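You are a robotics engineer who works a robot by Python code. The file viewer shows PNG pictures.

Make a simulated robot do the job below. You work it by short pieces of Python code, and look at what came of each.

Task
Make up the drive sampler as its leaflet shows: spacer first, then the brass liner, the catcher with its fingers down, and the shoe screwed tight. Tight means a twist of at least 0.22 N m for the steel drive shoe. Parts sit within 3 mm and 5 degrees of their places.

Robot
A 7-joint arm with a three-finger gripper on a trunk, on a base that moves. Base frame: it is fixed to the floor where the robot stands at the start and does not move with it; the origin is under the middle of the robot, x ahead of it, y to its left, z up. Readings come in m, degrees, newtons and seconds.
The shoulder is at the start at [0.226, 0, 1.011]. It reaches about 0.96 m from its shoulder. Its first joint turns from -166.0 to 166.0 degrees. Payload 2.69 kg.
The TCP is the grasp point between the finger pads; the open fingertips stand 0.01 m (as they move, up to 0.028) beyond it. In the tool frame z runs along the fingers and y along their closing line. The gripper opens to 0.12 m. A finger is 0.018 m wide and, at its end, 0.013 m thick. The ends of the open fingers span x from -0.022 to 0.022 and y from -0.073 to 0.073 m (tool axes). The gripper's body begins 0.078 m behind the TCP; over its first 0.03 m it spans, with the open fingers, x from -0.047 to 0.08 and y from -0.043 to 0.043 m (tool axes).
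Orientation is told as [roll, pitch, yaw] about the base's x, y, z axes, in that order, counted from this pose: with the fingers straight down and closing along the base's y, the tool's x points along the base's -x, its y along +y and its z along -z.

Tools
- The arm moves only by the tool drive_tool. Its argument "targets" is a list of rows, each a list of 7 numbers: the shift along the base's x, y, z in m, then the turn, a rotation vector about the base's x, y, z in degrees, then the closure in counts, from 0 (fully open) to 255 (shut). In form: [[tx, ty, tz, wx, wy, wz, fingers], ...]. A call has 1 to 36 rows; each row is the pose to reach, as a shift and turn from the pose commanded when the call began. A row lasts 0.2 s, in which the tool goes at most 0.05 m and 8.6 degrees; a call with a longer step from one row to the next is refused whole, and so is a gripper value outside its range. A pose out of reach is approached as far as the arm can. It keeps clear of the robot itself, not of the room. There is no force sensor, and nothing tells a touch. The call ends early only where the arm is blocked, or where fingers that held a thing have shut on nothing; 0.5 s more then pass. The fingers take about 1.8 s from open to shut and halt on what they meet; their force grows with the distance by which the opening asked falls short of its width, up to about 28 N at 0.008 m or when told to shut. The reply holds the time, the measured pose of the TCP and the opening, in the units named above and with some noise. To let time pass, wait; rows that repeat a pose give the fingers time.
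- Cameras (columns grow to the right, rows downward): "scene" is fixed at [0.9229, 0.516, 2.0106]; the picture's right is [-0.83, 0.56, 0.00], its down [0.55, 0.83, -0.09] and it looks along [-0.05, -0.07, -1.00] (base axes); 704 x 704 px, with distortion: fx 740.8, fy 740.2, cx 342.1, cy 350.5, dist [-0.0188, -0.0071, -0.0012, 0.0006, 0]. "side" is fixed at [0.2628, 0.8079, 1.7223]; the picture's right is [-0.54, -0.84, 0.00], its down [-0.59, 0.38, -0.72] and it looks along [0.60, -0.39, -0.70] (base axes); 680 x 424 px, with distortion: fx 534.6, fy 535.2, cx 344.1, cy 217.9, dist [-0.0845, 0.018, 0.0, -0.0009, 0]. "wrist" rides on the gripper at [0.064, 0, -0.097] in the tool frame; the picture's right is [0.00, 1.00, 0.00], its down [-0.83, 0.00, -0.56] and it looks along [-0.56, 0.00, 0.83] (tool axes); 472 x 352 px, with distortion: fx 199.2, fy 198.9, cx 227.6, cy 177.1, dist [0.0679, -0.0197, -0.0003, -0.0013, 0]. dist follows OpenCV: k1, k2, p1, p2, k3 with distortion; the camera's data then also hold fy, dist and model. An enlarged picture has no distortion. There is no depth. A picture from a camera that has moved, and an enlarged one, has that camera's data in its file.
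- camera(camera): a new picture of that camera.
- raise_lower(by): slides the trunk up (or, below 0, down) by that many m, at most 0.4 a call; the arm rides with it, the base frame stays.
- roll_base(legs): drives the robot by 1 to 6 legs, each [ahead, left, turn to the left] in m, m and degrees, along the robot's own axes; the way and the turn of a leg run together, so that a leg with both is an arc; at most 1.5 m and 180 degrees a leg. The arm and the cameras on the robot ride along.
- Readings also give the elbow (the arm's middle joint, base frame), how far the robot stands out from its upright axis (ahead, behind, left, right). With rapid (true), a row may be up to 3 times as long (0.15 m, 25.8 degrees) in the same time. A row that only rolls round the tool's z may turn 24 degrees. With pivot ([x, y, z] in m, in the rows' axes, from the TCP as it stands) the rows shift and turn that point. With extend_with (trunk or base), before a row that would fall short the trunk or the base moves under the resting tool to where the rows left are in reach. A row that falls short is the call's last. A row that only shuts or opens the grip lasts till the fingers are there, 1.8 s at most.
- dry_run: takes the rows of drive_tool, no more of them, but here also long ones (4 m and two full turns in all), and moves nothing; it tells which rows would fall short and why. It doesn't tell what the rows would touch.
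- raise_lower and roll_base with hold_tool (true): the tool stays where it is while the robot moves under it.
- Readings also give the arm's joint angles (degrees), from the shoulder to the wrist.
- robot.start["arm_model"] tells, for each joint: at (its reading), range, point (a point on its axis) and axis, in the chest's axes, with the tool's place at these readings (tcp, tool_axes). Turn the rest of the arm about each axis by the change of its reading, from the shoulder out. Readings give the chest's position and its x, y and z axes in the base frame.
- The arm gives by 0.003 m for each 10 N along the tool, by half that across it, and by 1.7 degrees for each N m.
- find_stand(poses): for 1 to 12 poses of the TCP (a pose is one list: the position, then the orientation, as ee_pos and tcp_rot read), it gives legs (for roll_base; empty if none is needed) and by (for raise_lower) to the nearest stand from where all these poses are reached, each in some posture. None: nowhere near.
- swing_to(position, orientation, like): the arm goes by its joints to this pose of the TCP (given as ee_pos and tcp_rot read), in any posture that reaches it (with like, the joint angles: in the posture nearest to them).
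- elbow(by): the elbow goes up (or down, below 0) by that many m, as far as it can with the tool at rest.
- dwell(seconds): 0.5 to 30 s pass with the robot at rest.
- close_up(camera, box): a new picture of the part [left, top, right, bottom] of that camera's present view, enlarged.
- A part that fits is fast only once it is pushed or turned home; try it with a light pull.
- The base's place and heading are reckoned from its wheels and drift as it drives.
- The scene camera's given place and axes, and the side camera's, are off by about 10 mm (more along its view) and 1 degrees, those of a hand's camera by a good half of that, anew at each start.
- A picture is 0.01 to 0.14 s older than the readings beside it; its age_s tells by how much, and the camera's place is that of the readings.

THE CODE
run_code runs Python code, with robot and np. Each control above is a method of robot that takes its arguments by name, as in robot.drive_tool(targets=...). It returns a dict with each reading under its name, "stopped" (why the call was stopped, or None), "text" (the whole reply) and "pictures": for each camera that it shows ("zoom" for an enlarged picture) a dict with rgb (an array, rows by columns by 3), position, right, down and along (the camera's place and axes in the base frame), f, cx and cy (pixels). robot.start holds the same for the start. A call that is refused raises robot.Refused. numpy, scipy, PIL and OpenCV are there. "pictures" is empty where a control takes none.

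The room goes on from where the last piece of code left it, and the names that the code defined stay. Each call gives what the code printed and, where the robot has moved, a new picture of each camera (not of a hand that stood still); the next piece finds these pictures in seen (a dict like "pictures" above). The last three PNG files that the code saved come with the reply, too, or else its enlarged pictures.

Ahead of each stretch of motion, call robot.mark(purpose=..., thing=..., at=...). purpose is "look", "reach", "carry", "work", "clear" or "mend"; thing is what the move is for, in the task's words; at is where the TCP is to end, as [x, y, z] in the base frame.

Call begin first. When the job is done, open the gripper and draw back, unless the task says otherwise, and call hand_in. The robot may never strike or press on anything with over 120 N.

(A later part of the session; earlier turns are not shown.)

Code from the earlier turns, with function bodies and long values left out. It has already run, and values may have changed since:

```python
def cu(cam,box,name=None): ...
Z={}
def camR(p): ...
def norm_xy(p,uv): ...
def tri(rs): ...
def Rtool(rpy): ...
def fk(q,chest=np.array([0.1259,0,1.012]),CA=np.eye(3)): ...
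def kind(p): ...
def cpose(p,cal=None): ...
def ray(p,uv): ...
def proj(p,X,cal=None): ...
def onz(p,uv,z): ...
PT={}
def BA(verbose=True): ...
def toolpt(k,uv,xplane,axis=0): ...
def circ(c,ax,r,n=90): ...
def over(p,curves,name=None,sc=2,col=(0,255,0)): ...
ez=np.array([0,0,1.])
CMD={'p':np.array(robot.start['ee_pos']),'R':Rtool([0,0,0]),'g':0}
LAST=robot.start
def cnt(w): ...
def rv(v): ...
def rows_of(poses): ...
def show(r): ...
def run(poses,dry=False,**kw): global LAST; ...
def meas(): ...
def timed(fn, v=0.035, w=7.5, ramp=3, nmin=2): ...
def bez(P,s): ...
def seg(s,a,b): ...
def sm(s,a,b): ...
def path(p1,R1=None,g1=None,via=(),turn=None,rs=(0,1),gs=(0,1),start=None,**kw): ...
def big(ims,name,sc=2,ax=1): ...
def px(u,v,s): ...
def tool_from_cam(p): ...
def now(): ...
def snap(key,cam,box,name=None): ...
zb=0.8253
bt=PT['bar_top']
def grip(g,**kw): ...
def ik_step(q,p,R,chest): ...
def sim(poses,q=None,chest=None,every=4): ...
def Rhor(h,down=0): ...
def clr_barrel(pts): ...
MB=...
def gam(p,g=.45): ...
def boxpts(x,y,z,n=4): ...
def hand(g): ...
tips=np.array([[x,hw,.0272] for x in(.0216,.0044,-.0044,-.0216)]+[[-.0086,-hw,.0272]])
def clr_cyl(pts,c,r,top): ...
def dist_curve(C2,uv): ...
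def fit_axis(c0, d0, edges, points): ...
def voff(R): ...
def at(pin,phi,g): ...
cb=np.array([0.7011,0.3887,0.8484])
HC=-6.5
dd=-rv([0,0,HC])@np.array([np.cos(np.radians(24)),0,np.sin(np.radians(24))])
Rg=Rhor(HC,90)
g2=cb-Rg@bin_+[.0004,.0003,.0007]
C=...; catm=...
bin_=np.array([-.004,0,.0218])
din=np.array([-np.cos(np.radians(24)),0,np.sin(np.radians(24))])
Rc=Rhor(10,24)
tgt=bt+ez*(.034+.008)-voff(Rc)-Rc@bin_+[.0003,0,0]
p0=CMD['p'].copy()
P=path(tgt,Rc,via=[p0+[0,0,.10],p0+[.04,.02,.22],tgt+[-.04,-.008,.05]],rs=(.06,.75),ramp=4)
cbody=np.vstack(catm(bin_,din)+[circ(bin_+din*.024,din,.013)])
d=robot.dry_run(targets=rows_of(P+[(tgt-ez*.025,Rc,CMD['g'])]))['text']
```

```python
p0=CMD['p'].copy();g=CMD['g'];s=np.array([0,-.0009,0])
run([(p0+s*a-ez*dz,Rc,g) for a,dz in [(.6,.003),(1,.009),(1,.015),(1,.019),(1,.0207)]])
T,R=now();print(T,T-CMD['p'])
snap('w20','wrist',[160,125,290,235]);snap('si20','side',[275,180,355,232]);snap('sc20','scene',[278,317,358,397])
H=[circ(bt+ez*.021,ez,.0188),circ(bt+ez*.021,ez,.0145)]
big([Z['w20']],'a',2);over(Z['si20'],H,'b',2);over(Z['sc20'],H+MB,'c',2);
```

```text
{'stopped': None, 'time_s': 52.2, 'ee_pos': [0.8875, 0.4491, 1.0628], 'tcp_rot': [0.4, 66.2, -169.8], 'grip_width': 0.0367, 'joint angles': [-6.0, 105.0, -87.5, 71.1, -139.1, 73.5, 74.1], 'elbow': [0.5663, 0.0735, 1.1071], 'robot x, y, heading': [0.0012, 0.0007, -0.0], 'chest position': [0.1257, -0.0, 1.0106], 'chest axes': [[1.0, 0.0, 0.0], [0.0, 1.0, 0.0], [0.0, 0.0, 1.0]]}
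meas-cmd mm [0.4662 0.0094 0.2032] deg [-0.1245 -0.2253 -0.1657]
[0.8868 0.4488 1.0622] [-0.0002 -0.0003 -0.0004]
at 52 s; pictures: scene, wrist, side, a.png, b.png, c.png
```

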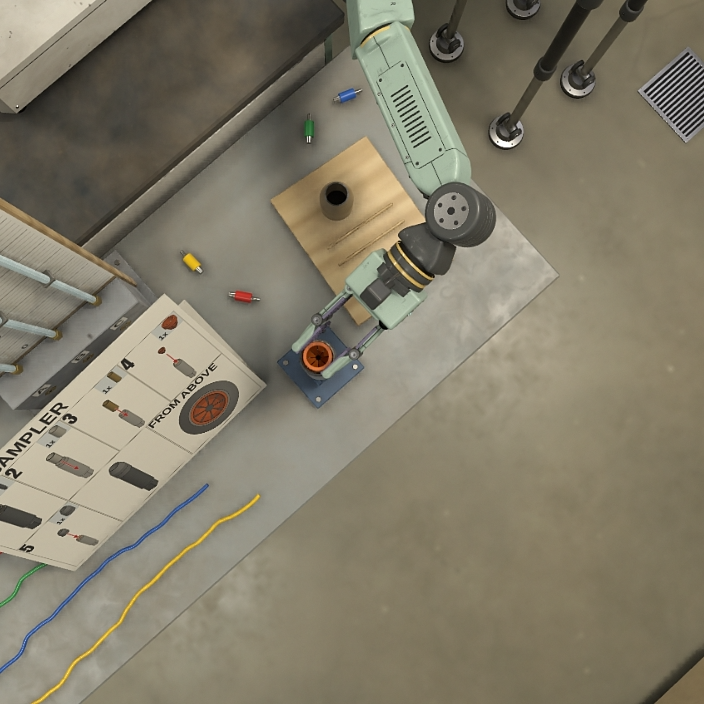

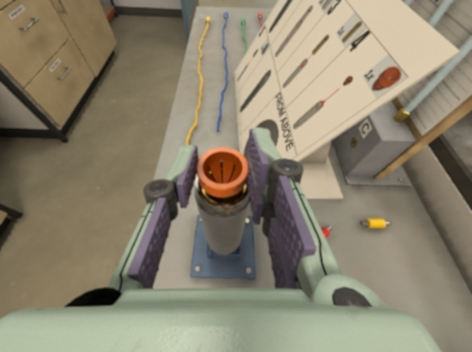

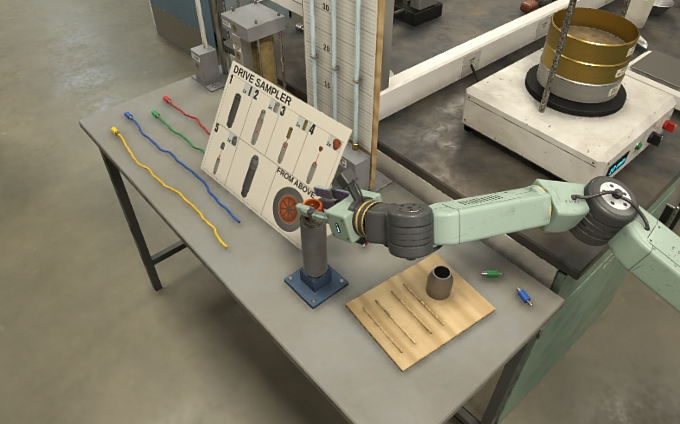

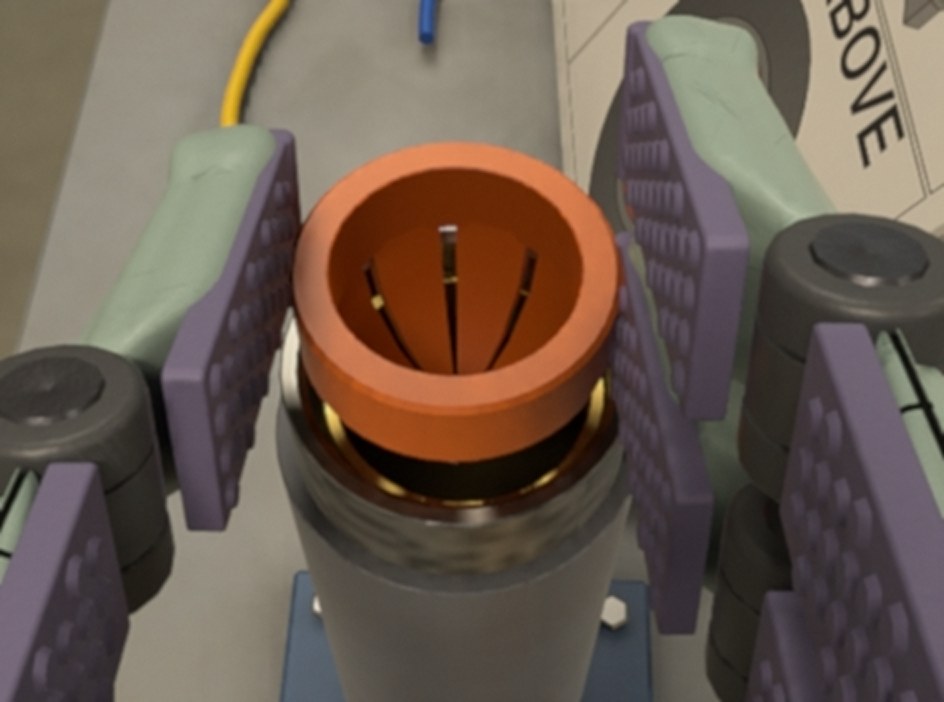

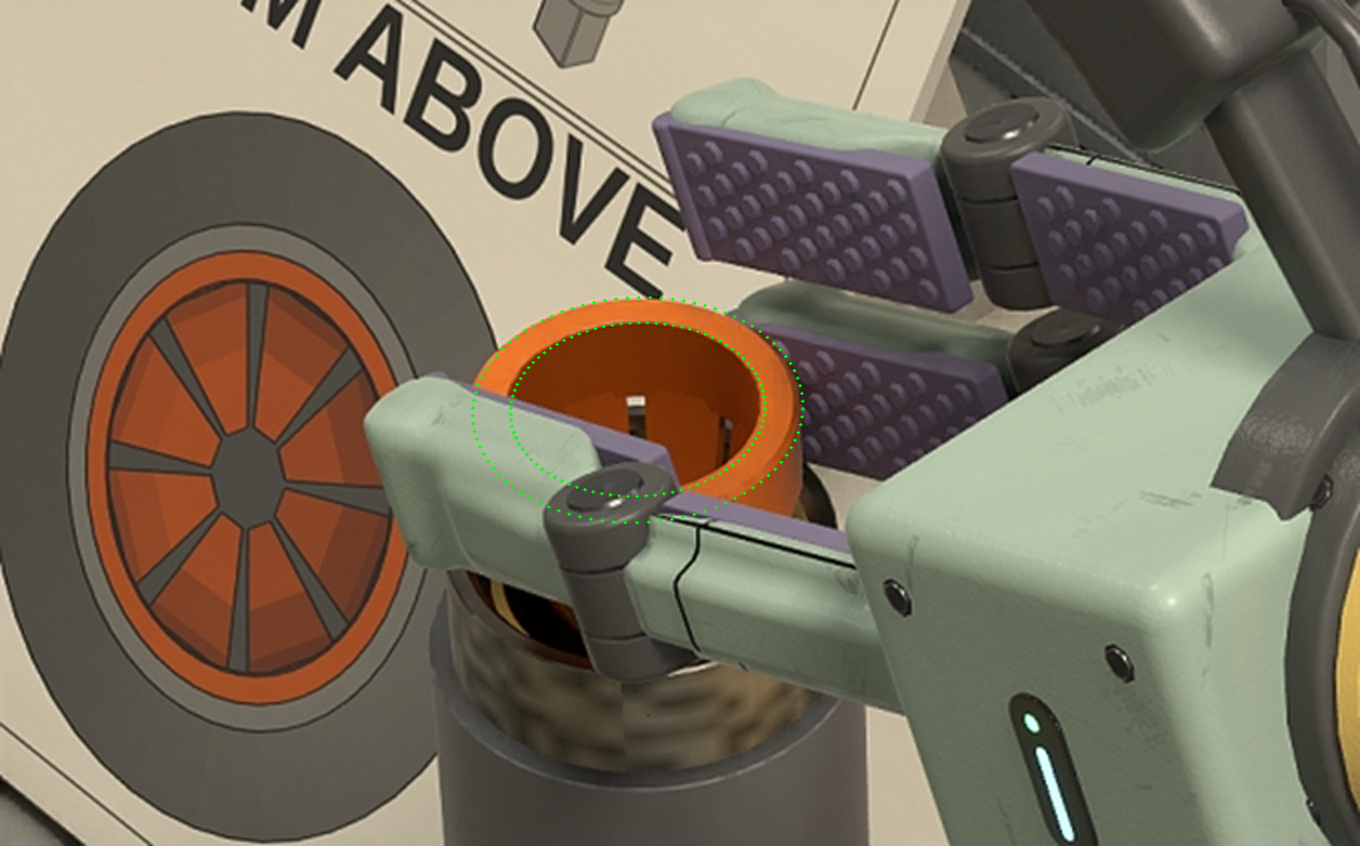

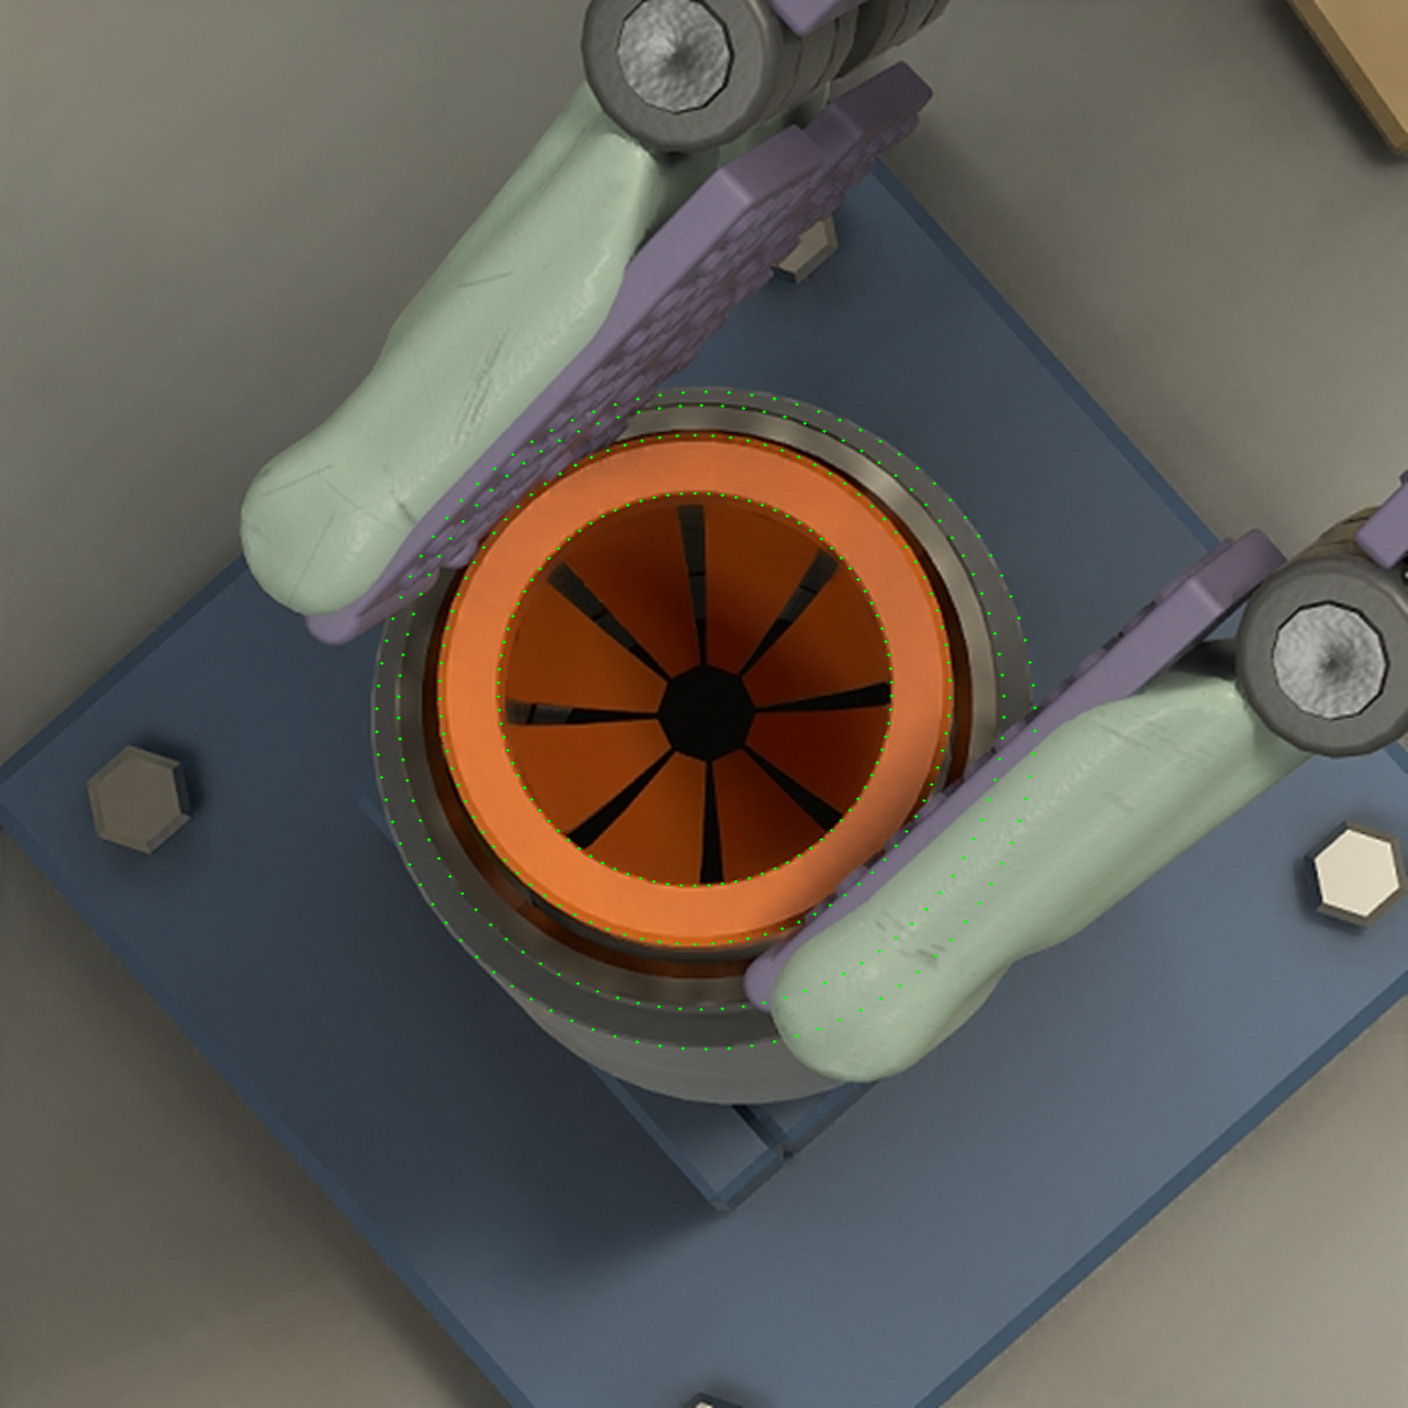

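```python
robot.mark(purpose='clear',thing='catcher',at=list(map(float,CMD['p'])))
grip(cnt(.054))
import time; time.sleep(1)
snap('w21','wrist',[160,135,290,245]);snap('si21','side',[275,185,355,237]);snap('sc21','scene',[278,317,358,397])
H=[circ(bt+ez*.0045,ez,.0188),circ(bt+ez*.0045,ez,.0145),circ(bt-ez*.0285,ez,.004,12)]
big([Z['w21']],'a',2);over(Z['si21'],H,'b',2);over(Z['sc21'],H+MB,'c',2);
```

```text
{'stopped': None, 'time_s': 53.0, 'ee_pos': [0.8876, 0.4491, 1.0626], 'tcp_rot': [0.4, 66.2, -169.8], 'grip_width': 0.0543, 'joint angles': [-6.0, 105.0, -87.5, 71.1, -139.1, 73.5, 74.1], 'elbow': [0.5663, 0.0735, 1.1071], 'robot x, y, heading': [0.0012, 0.0007, -0.0], 'chest position': [0.1257, -0.0, 1.0106], 'chest axes': [[1.0, 0.0, 0.0], [0.0, 1.0, 0.0], [0.0, 0.0, 1.0]]}
meas-cmd mm [0.5662 0.0094 0.0032] deg [-0.1245 -0.2253 -0.1657]
at 53 s; pictures: scene, wrist, side, a.png, b.png, c.png
```

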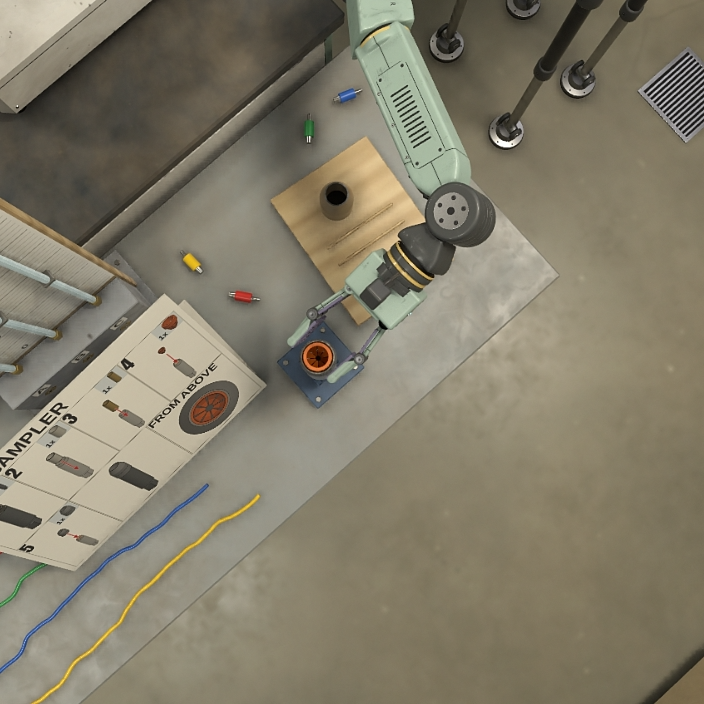

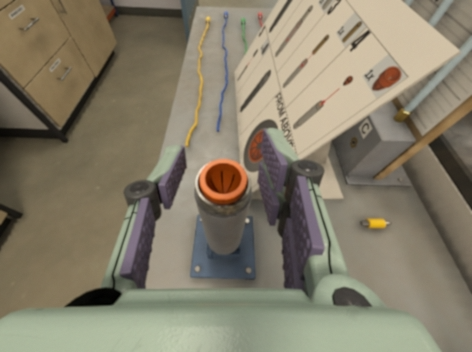

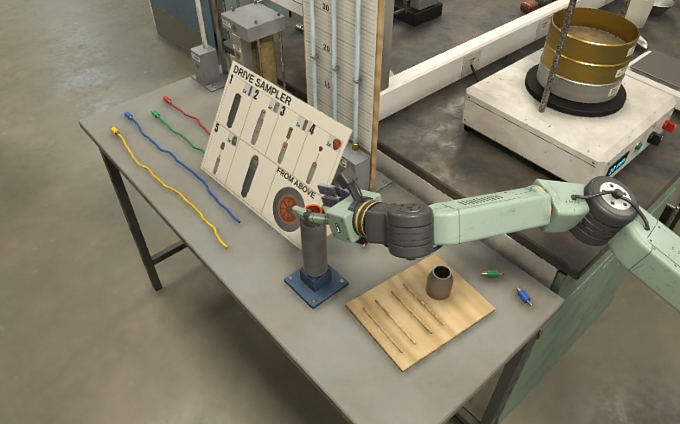

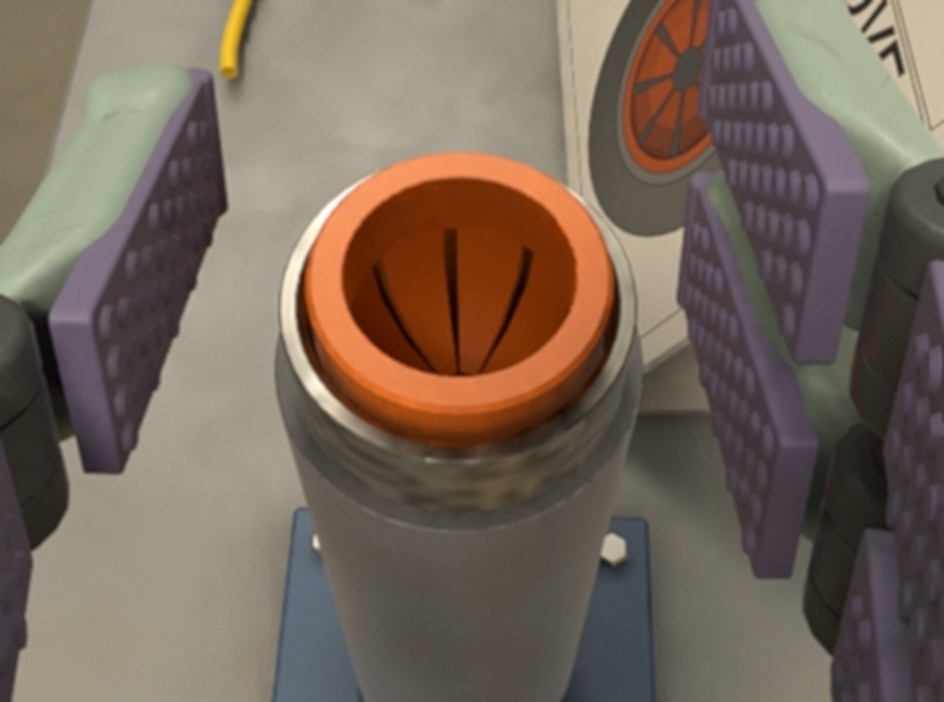

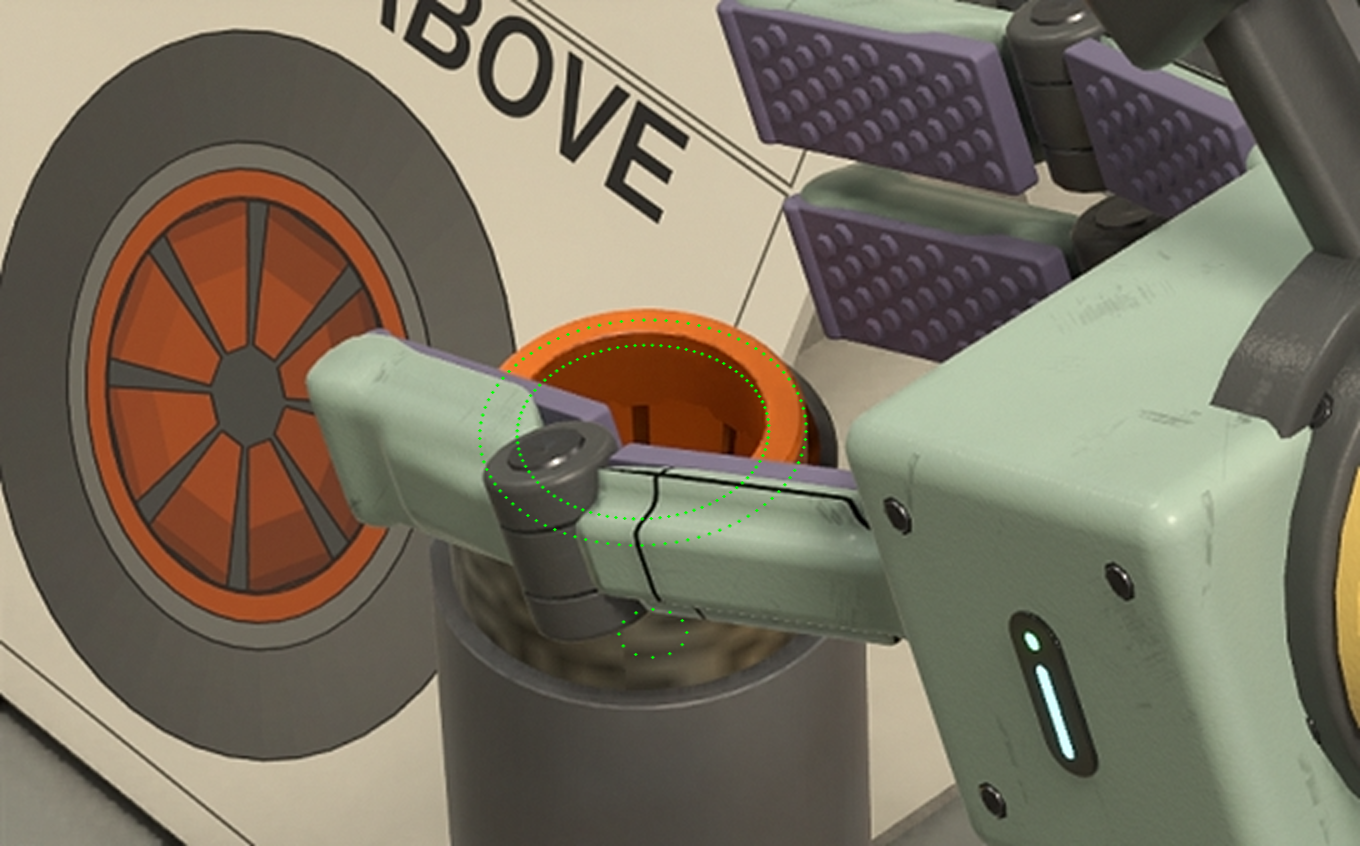

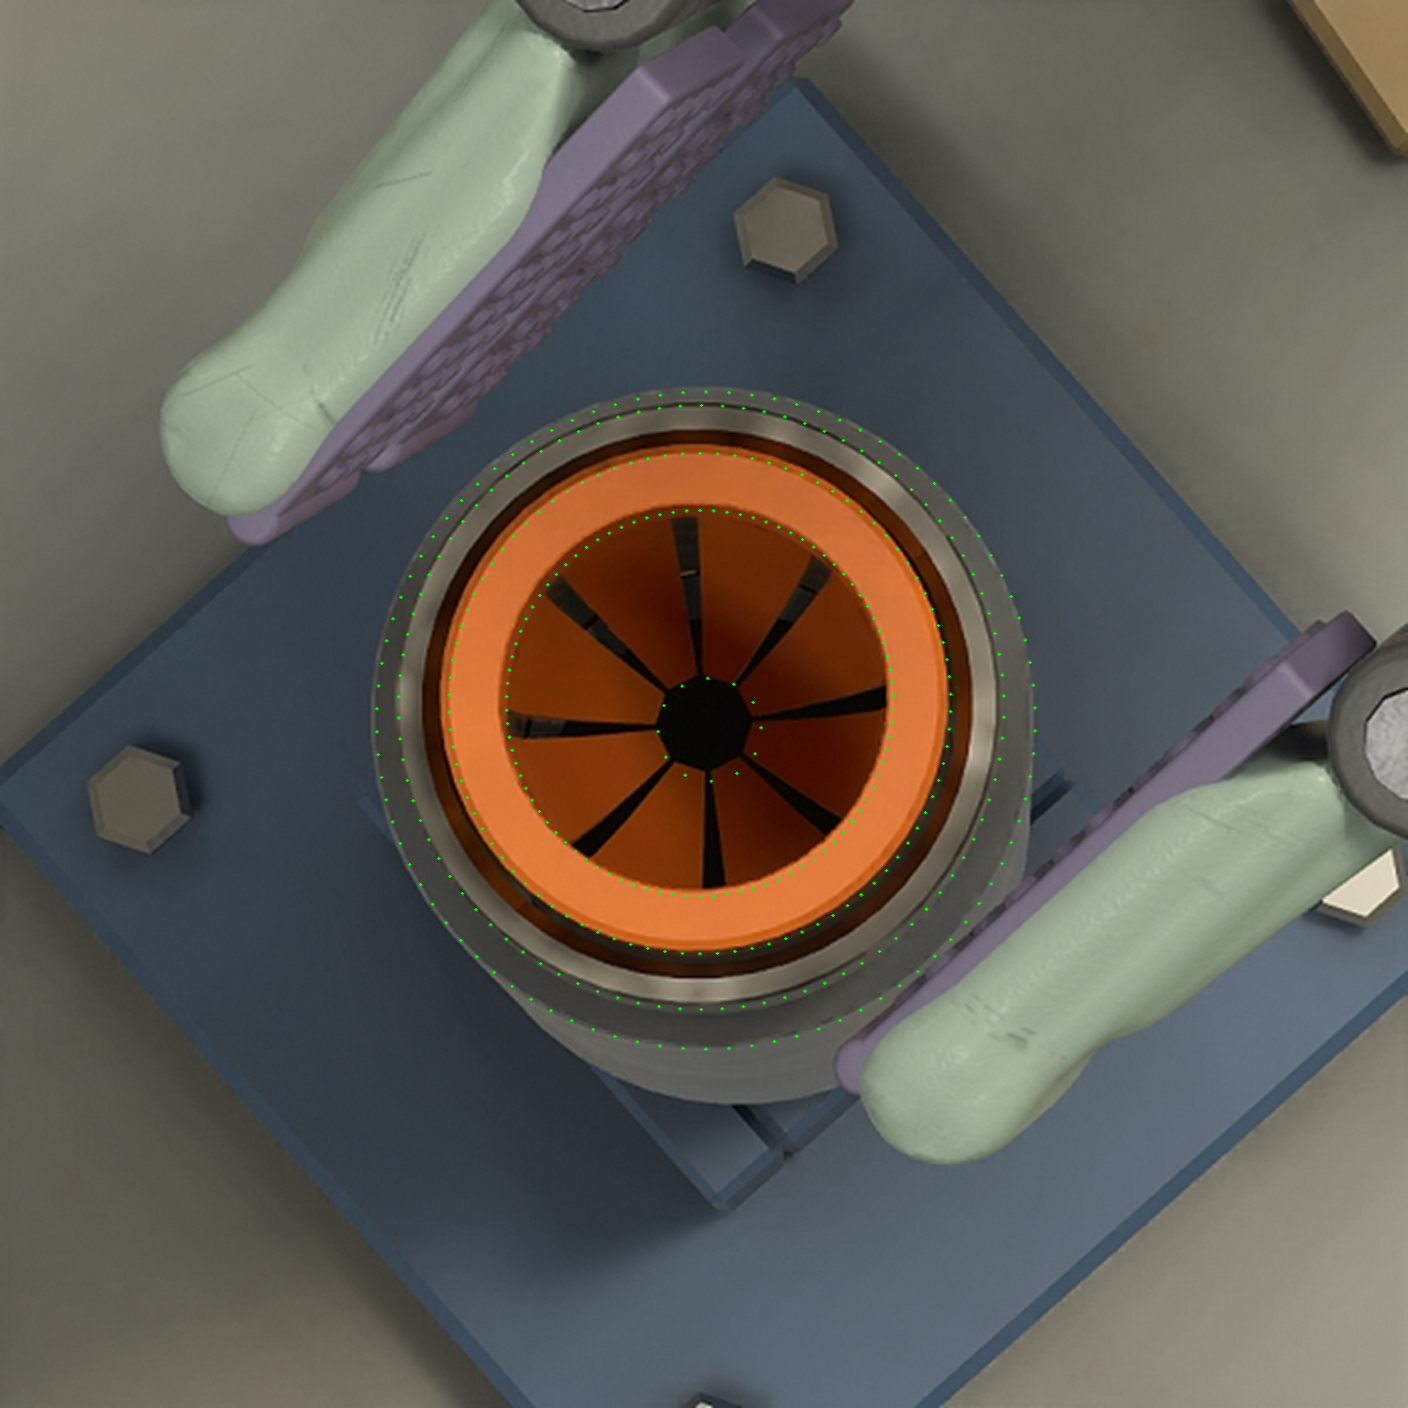

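```python
snap('sc22','scene',[310,130,410,230])
st=onz(Z['sc12'],px(374.5,901,2),PT['shoe_top'][2]);sh=np.r_[st[:2],zb];print(st)
over(Z['sc22'],[circ(st,ez,.0186)],'a',1)
gsh=sh+ez*.040+[.0004,.0006,0]
p0,Ra,g0=CMD['p'].copy(),CMD['R'],CMD['g']
def f1(s): return (bez([p0,p0+[-.05,-.01,.04],gsh+[0.01,.03,.19],gsh+ez*.085],s),Rhor(10+90*sm(s,.1,1),24+66*sm(s,.05,.85)),g0+(cnt(.074)-g0)*seg(s,0,.5))
PA=timed(f1,v=.03,ramp=3);Rsh=PA[-1][1]
PB=path(gsh,Rsh,start=PA[-1],v=.02,ramp=2)
print([round(float(clr_cyl(p+voff(R_)+hand(g)@R_.T,bt,.0254,bt[2]+.006)),3) for p,R_,g in PA])
q=sim(PA+PB)
up=np.r_[gsh[:2],1.095]
PC=path(up,turn=[0,0,125],start=(gsh,Rsh,cnt(.04)));sim(PC,q)
run(PA[2::3]+[PA[-1],PB[-1]]+PC[1::2]+[PC[-1]],dry=True)
print(robot.find_stand(poses=[[.9056,.4526,1.085,0,0,45],[.9056,.4526,1.05,0,0,180]])['text'])
```

```text
[0.7388 0.2478 0.8855]
[0.005, 0.017, 0.024, 0.035, 0.045, 0.056, 0.068, 0.077, 0.084, 0.092, 0.102, 0.111, 0.12, 0.13, 0.133, 0.138, 0.151, 0.162, 0.167, 0.169]
0 [0.881 0.447 1.067] [  -5.  105.  -87.   72. -139.   74.   74.] elb [0.57 0.07 1.11] wr [0.67 0.41 1.16] 0.0001
4 [0.833 0.404 1.075] [   5.  107.  -76.   80. -116.   77.   56.] elb [0.57 0.   1.12] wr [0.67 0.34 1.23] 0.0
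8 [0.802 0.362 1.063] [  8. 105. -69.  72. -93.  87.  23.] elb [ 0.57 -0.01  1.12] wr [0.72 0.28 1.27] 0.0
12 [0.775 0.319 1.04 ] [  5. 106. -70.  62. -83. 103.  -6.] elb [0.57 0.01 1.12] wr [0.76 0.28 1.27] 0.0
16 [0.747 0.267 0.99 ] [ 10. 103. -73.  72. -83. 110. -29.] elb [ 0.58 -0.03  1.1 ] wr [0.75 0.27 1.22] 0.0
20 [0.739 0.248 0.945] [ 15.  98. -74.  81. -84. 107. -32.] elb [ 0.58 -0.06  1.07] wr [0.74 0.25 1.18] 0.0
24 [0.739 0.248 0.882] [ 16.  93. -78.  85. -88. 102. -31.] elb [ 0.58 -0.07  1.04] wr [0.74 0.25 1.12] 0.0
26 [0.739 0.248 0.865] [ 16.  92. -79.  85. -89. 101. -31.] elb [ 0.58 -0.07  1.03] wr [0.74 0.25 1.1 ] 0.0
0 [0.739 0.248 0.869] [ 16.  92. -79.  85. -89. 101. -33.] elb [ 0.58 -0.07  1.03] wr [0.74 0.25 1.1 ] 0.0
4 [0.739 0.248 0.913] [ 15.  96. -76.  83. -86. 105. -57.] elb [ 0.58 -0.06  1.05] wr [0.74 0.25 1.15] 0.0
8 [0.739 0.248 0.967] [ 14.  99. -72.  79. -84. 109. -88.] elb [ 0.58 -0.05  1.08] wr [0.74 0.25 1.2 ] 0.0
12 [0.739 0.248 1.021] [  11.  103.  -69.   73.  -82.  114. -119.] elb [ 0.57 -0.04  1.11] wr [0.74 0.25 1.26] 0.0
16 [0.739 0.248 1.075] [   8.  108.  -66.   65.  -82.  118. -151.] elb [ 0.57 -0.02  1.13] wr [0.74 0.25 1.31] 0.0
19 [0.739 0.248 1.095] [   7.  110.  -66.   62.  -82.  120. -163.] elb [ 0.56 -0.01  1.15] wr [0.74 0.25 1.33] 0.0
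19 would fall short: row 15, 16, 17, 18, 19 (row 15: joint 6, 7 at its end (1 is at the shoulder); short by 0.006 m and 76.0 degrees; another posture of the arm reaches the last pose; with extend_with the robot looks for a place from which the rows are in reach)
legs: [[0.225, 0.3, 0.0]]
by: 0.0
at 53 s; pictures: scene, wrist, side, a.png
```

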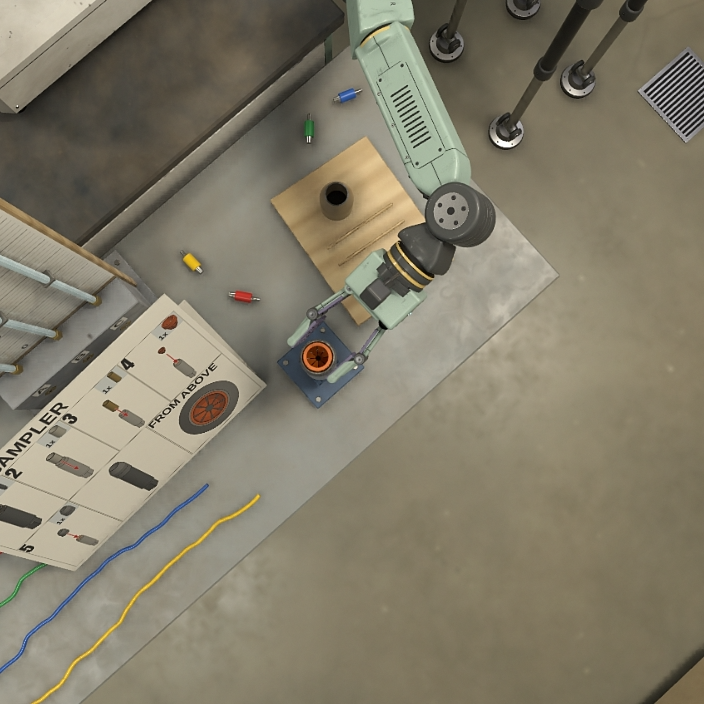

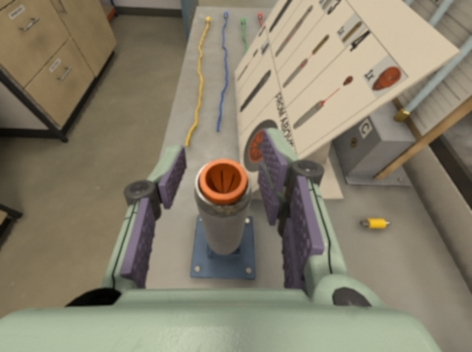

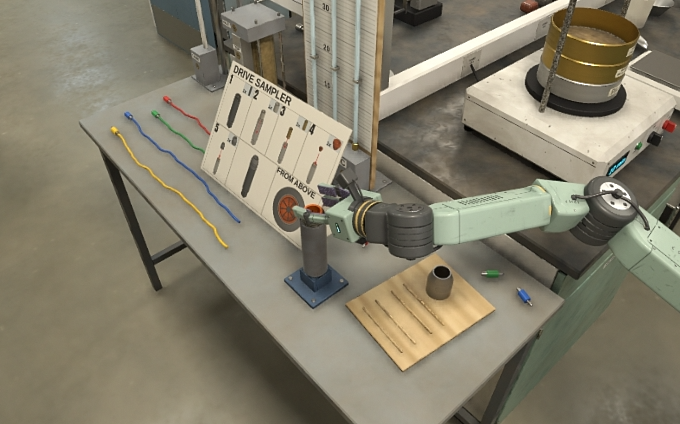

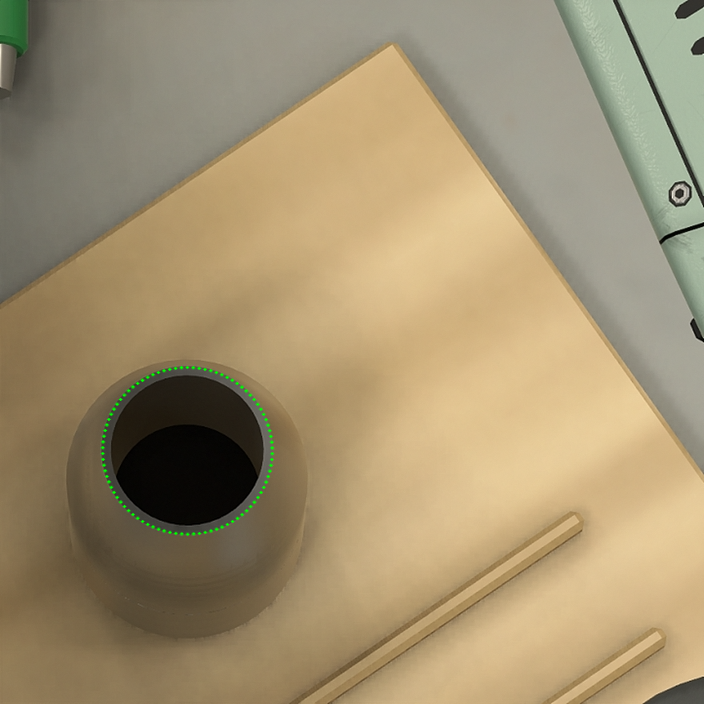

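```python
P=PA+PB
d=robot.dry_run(targets=rows_of(P))['text'];print(len(P),d)
if d.startswith('every'):
    robot.mark(purpose='reach',thing='drive shoe',at=list(map(float,gsh)))
    run(P);T,R=now();print(T,T-CMD['p'])
    snap('w23','wrist',[120,80,330,237]);snap('si23','side',[390,245,490,315]);snap('si23b','side',[275,185,355,237])
    def shoem(b,d=ez): return [circ(b,d,.027),circ(b+d*.040,d,.027),circ(b+d*.0602,d,.0186)]
    over(Z['w23'],shoem(sh),'a',2);over(Z['si23'],shoem(sh),'b',2);big([Z['si23b']],'c',1)
```

```text
27 every row is in reach
{'stopped': None, 'time_s': 58.8, 'ee_pos': [0.7384, 0.2495, 0.8646], 'tcp_rot': [0.1, 0.1, -80.0], 'grip_width': 0.0745, 'joint angles': [17.3, 97.5, -85.0, 85.4, -82.9, 95.4, -31.2], 'elbow': [0.5749, -0.0723, 1.062], 'robot x, y, heading': [0.0012, 0.0007, -0.0], 'chest position': [0.1257, -0.0, 1.0111], 'chest axes': [[1.0, 0.0, 0.0], [0.0, 1.0, 0.0], [0.0, 0.0, 1.0]]}
meas-cmd mm [-0.7925  1.0617 -0.7   ] deg [ 0.1158 -0.0811 -0.0001]
[0.739  0.2492 0.8648] [-0.0002  0.0007 -0.0005]
at 59 s; pictures: scene, wrist, side, a.png, b.png, c.png
```

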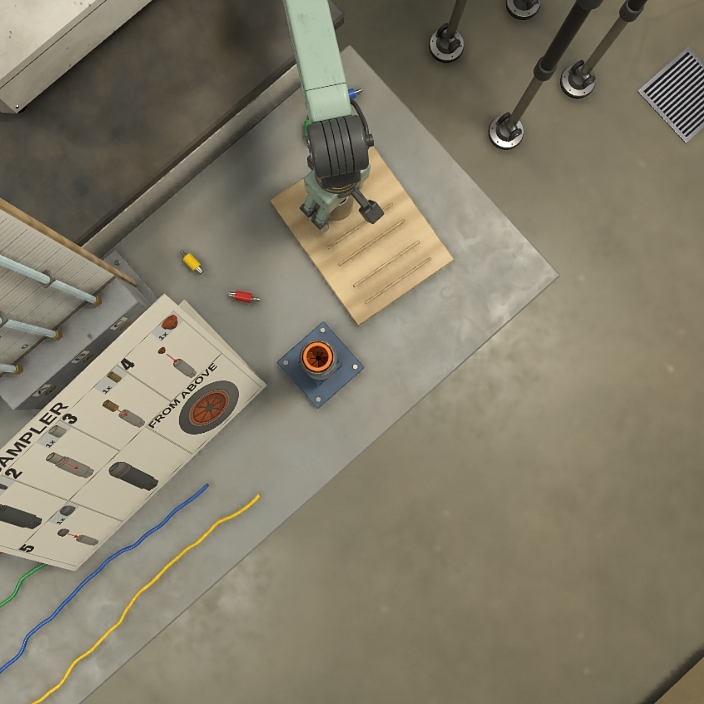

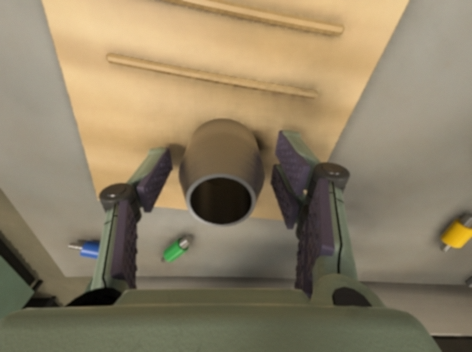

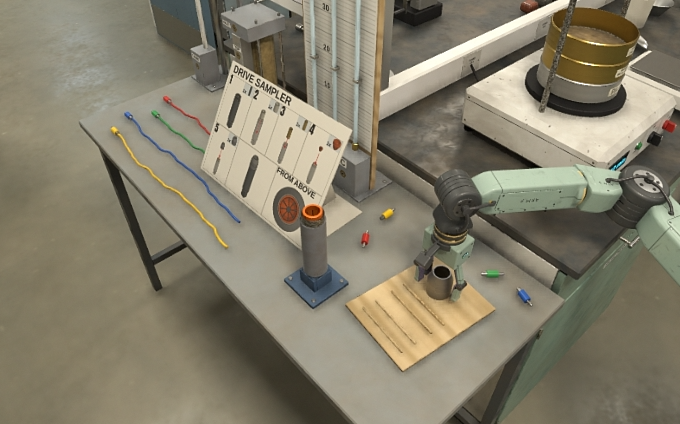

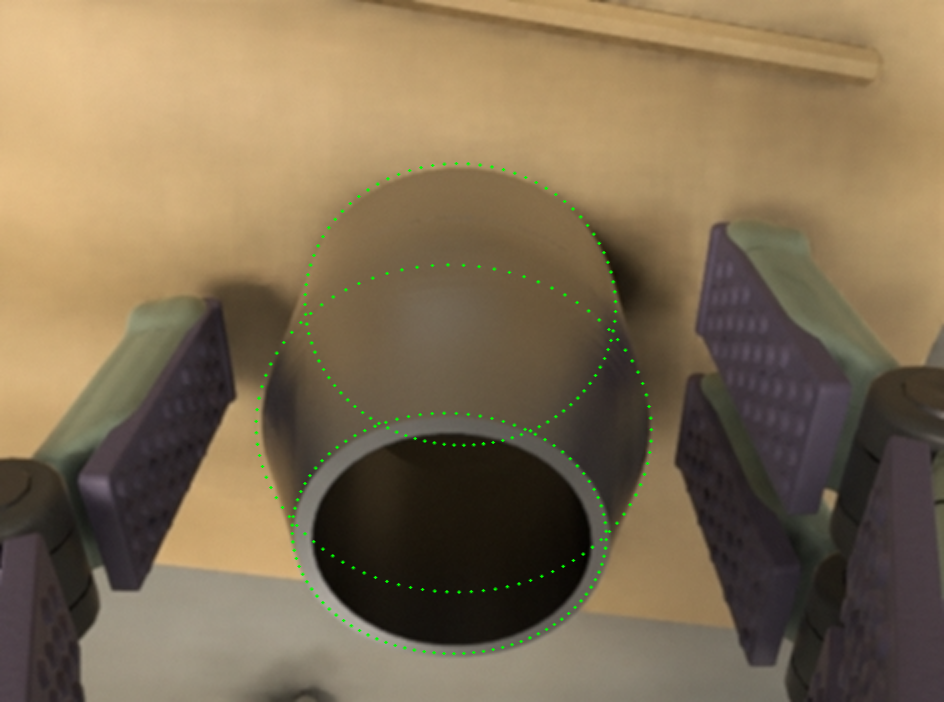

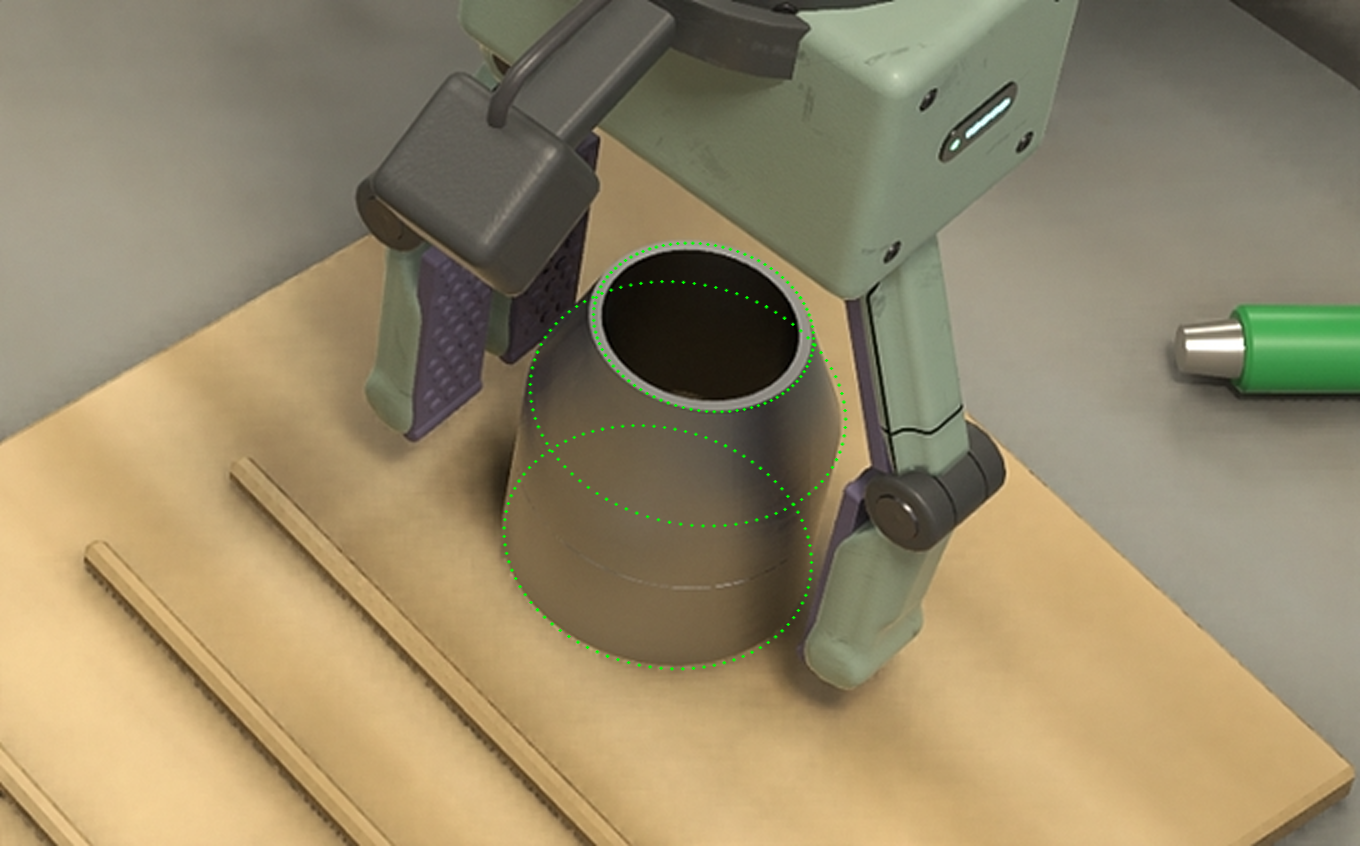

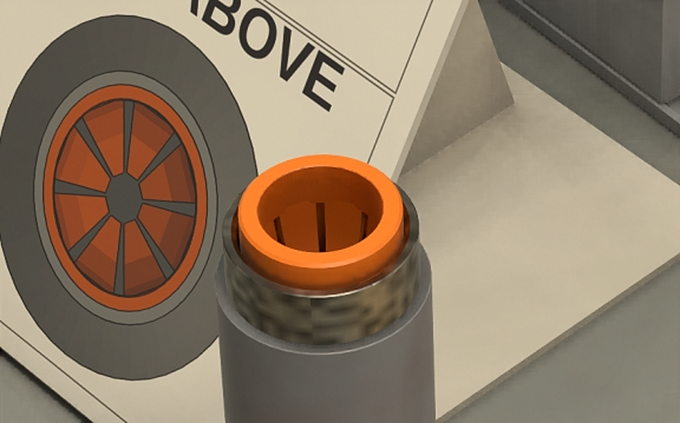

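```python
p1=CMD['p']+[-.0001,-.0015,0]
run([(p1,Rsh,cnt(.066)),(p1,Rsh,cnt(.044))]);T,R=now();print(T,R.T@(sh-T))
snap('w24','wrist',[120,80,330,237]);over(Z['w24'],shoem(T+R@[0,0,T[2]-zb],-R[:,2]),'a',3)
for zt_ in (1.0,1.05,1.08,1.09,1.10):
    PC=path(np.r_[p1[:2],zt_],turn=[0,0,125]);print(zt_,end=' ');run(PC,dry=True)
```

```text
{'stopped': None, 'time_s': 59.7, 'ee_pos': [0.7393, 0.2469, 0.8642], 'tcp_rot': [0.1, 0.1, -80.1], 'grip_width': 0.0533, 'joint angles': [17.5, 97.5, -85.0, 85.6, -82.9, 95.4, -31.2], 'elbow': [0.5768, -0.0736, 1.0596], 'robot x, y, heading': [0.0012, 0.0007, -0.0], 'chest position': [0.1256, -0.0, 1.0111], 'chest axes': [[1.0, 0.0, 0.0001], [0.0, 1.0, 0.0], [-0.0001, 0.0, 1.0]]}
meas-cmd mm [ 0.2075 -0.0383 -1.1   ] deg [ 0.1158 -0.0812 -0.1001]
[0.7399 0.2459 0.8653] [ 0.002  -0.0007  0.04  ]
1.0 20 every row is in reach
1.05 20 every row is in reach
1.08 20 every row is in reach
1.09 20 every row is in reach
1.1 20 every row is in reach
at 60 s; pictures: scene, wrist, side, a.png
```

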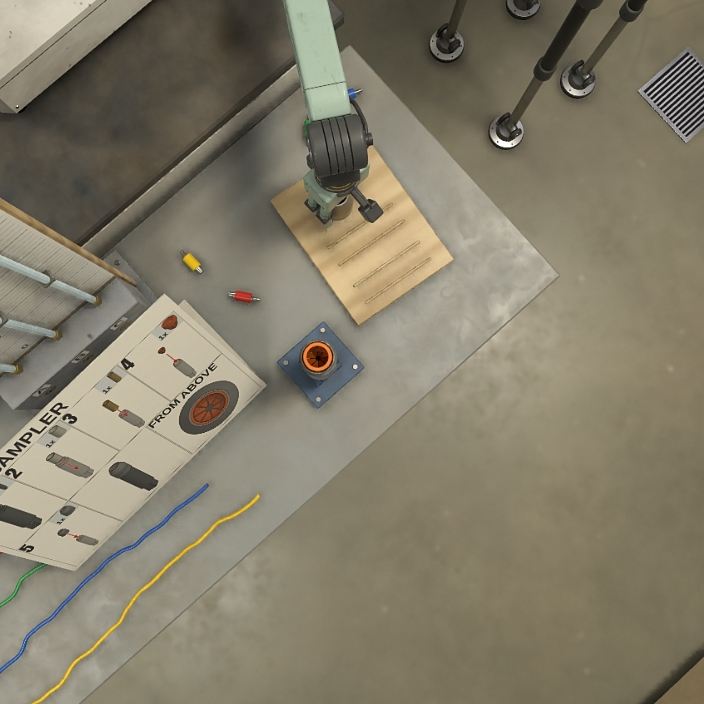

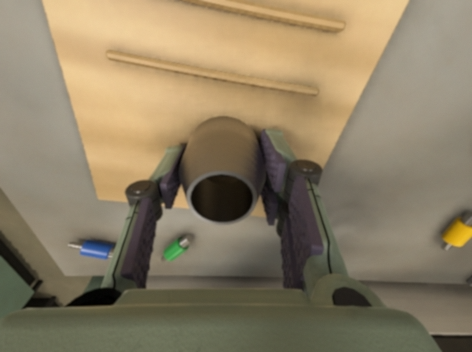

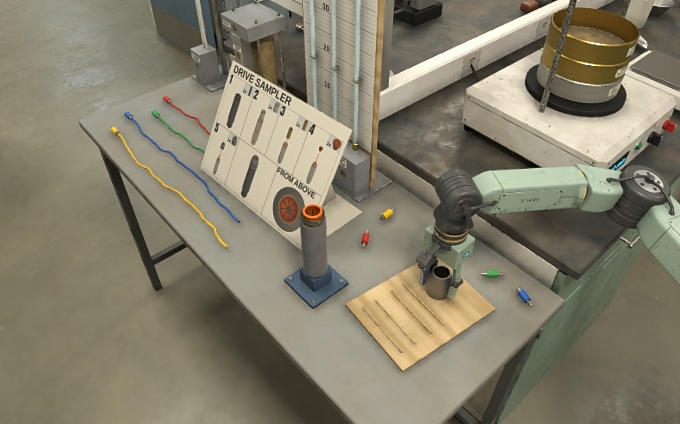

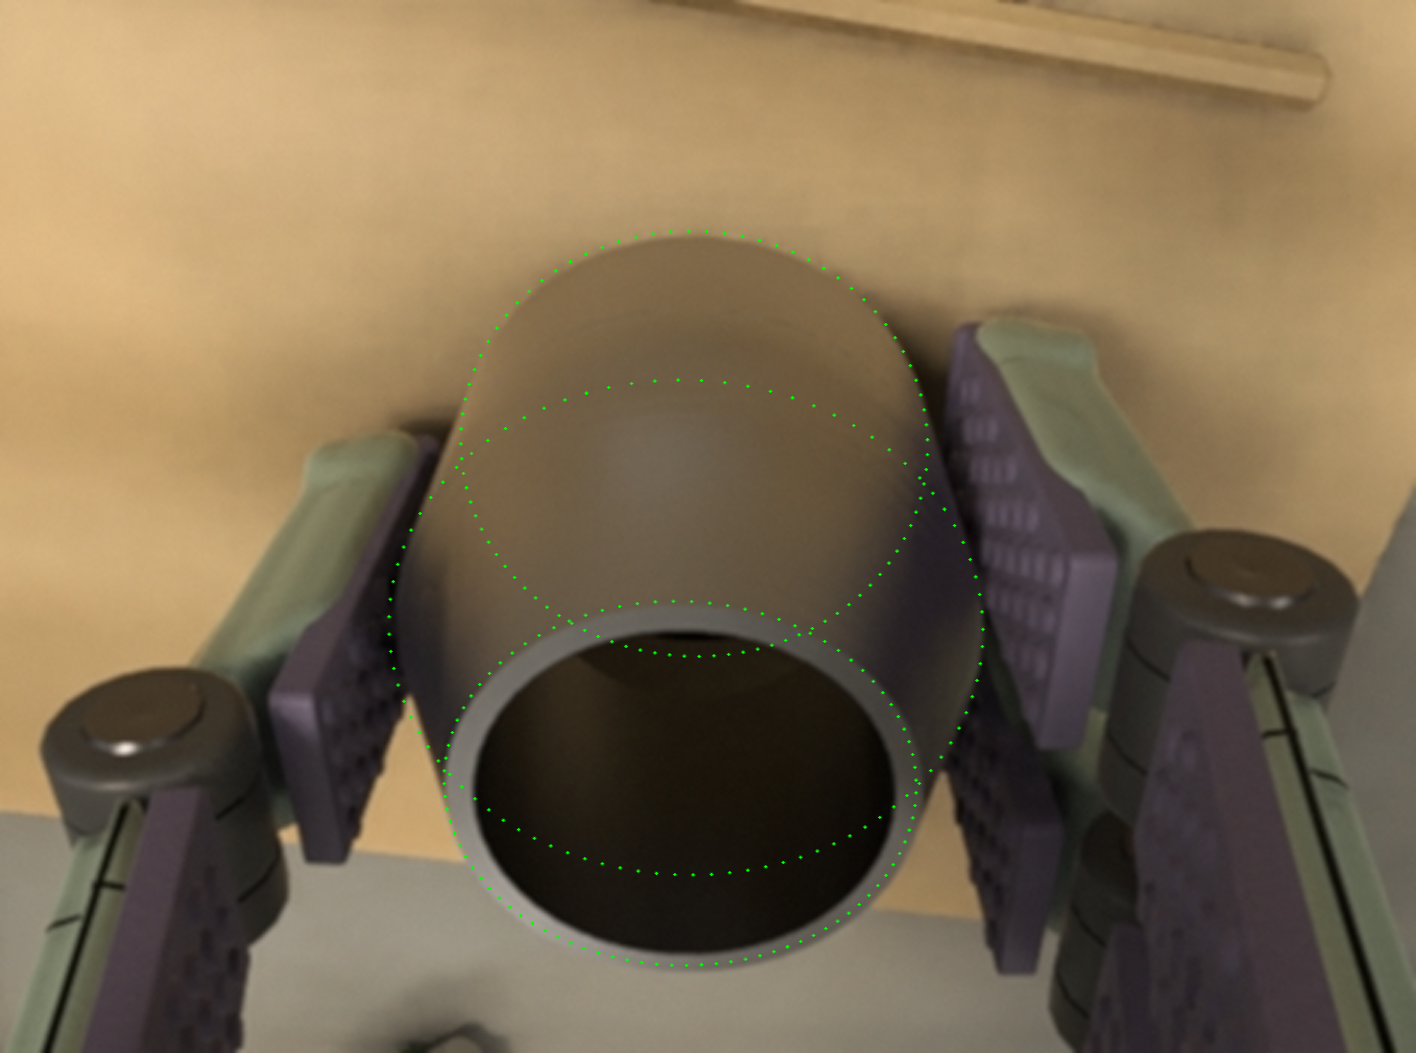

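```python
PC=path(np.r_[p1[:2],1.098],turn=[0,0,122],rs=(0.0,0.999))
print(len(PC))
PC=path(np.r_[p1[:2],1.098],turn=[0,0,122])
robot.mark(purpose='carry',thing='drive shoe',at=[0.9025,0.4527,1.066])
run(PC);T,R=now();print(T,T-CMD['p'],LAST['stands out'],LAST['trunk travel left (down, up)'])
snap('w25','wrist',[120,80,330,237]);SH=shoem(T+R@[0,0,.0395],-R[:,2]);over(Z['w25'],SH,'a',2)
c=proj(robot.start['pictures']['side'],T)[0];snap('si25','side',[int(c[0]-50),int(c[1]-35),int(c[0]+50),int(c[1]+35)]);over(Z['si25'],SH,'b',2);
```

```text
20
{'stopped': None, 'time_s': 64.1, 'ee_pos': [0.7386, 0.2476, 1.0985], 'tcp_rot': [0.1, 0.1, 41.9], 'grip_width': 0.0533, 'joint angles': [8.7, 114.8, -73.5, 61.7, -74.0, 115.2, -161.6], 'elbow': [0.548, -0.0153, 1.1729], 'robot x, y, heading': [0.0012, 0.0007, -0.0], 'chest position': [0.1277, 0.0002, 1.0118], 'chest axes': [[1.0, 0.0, -0.0002], [0.0, 1.0, -0.0001], [0.0002, 0.0001, 1.0]]}
meas-cmd mm [-0.4925  0.6617  0.5   ] deg [ 0.0075  0.1412 -0.1001]
[0.7396 0.2482 1.0975] [ 0.0005  0.0013 -0.0005] [0.789, 0.306, 0.306, 0.306] [-0.588, 0.025]
at 64 s; pictures: scene, wrist, side, a.png, b.png
```

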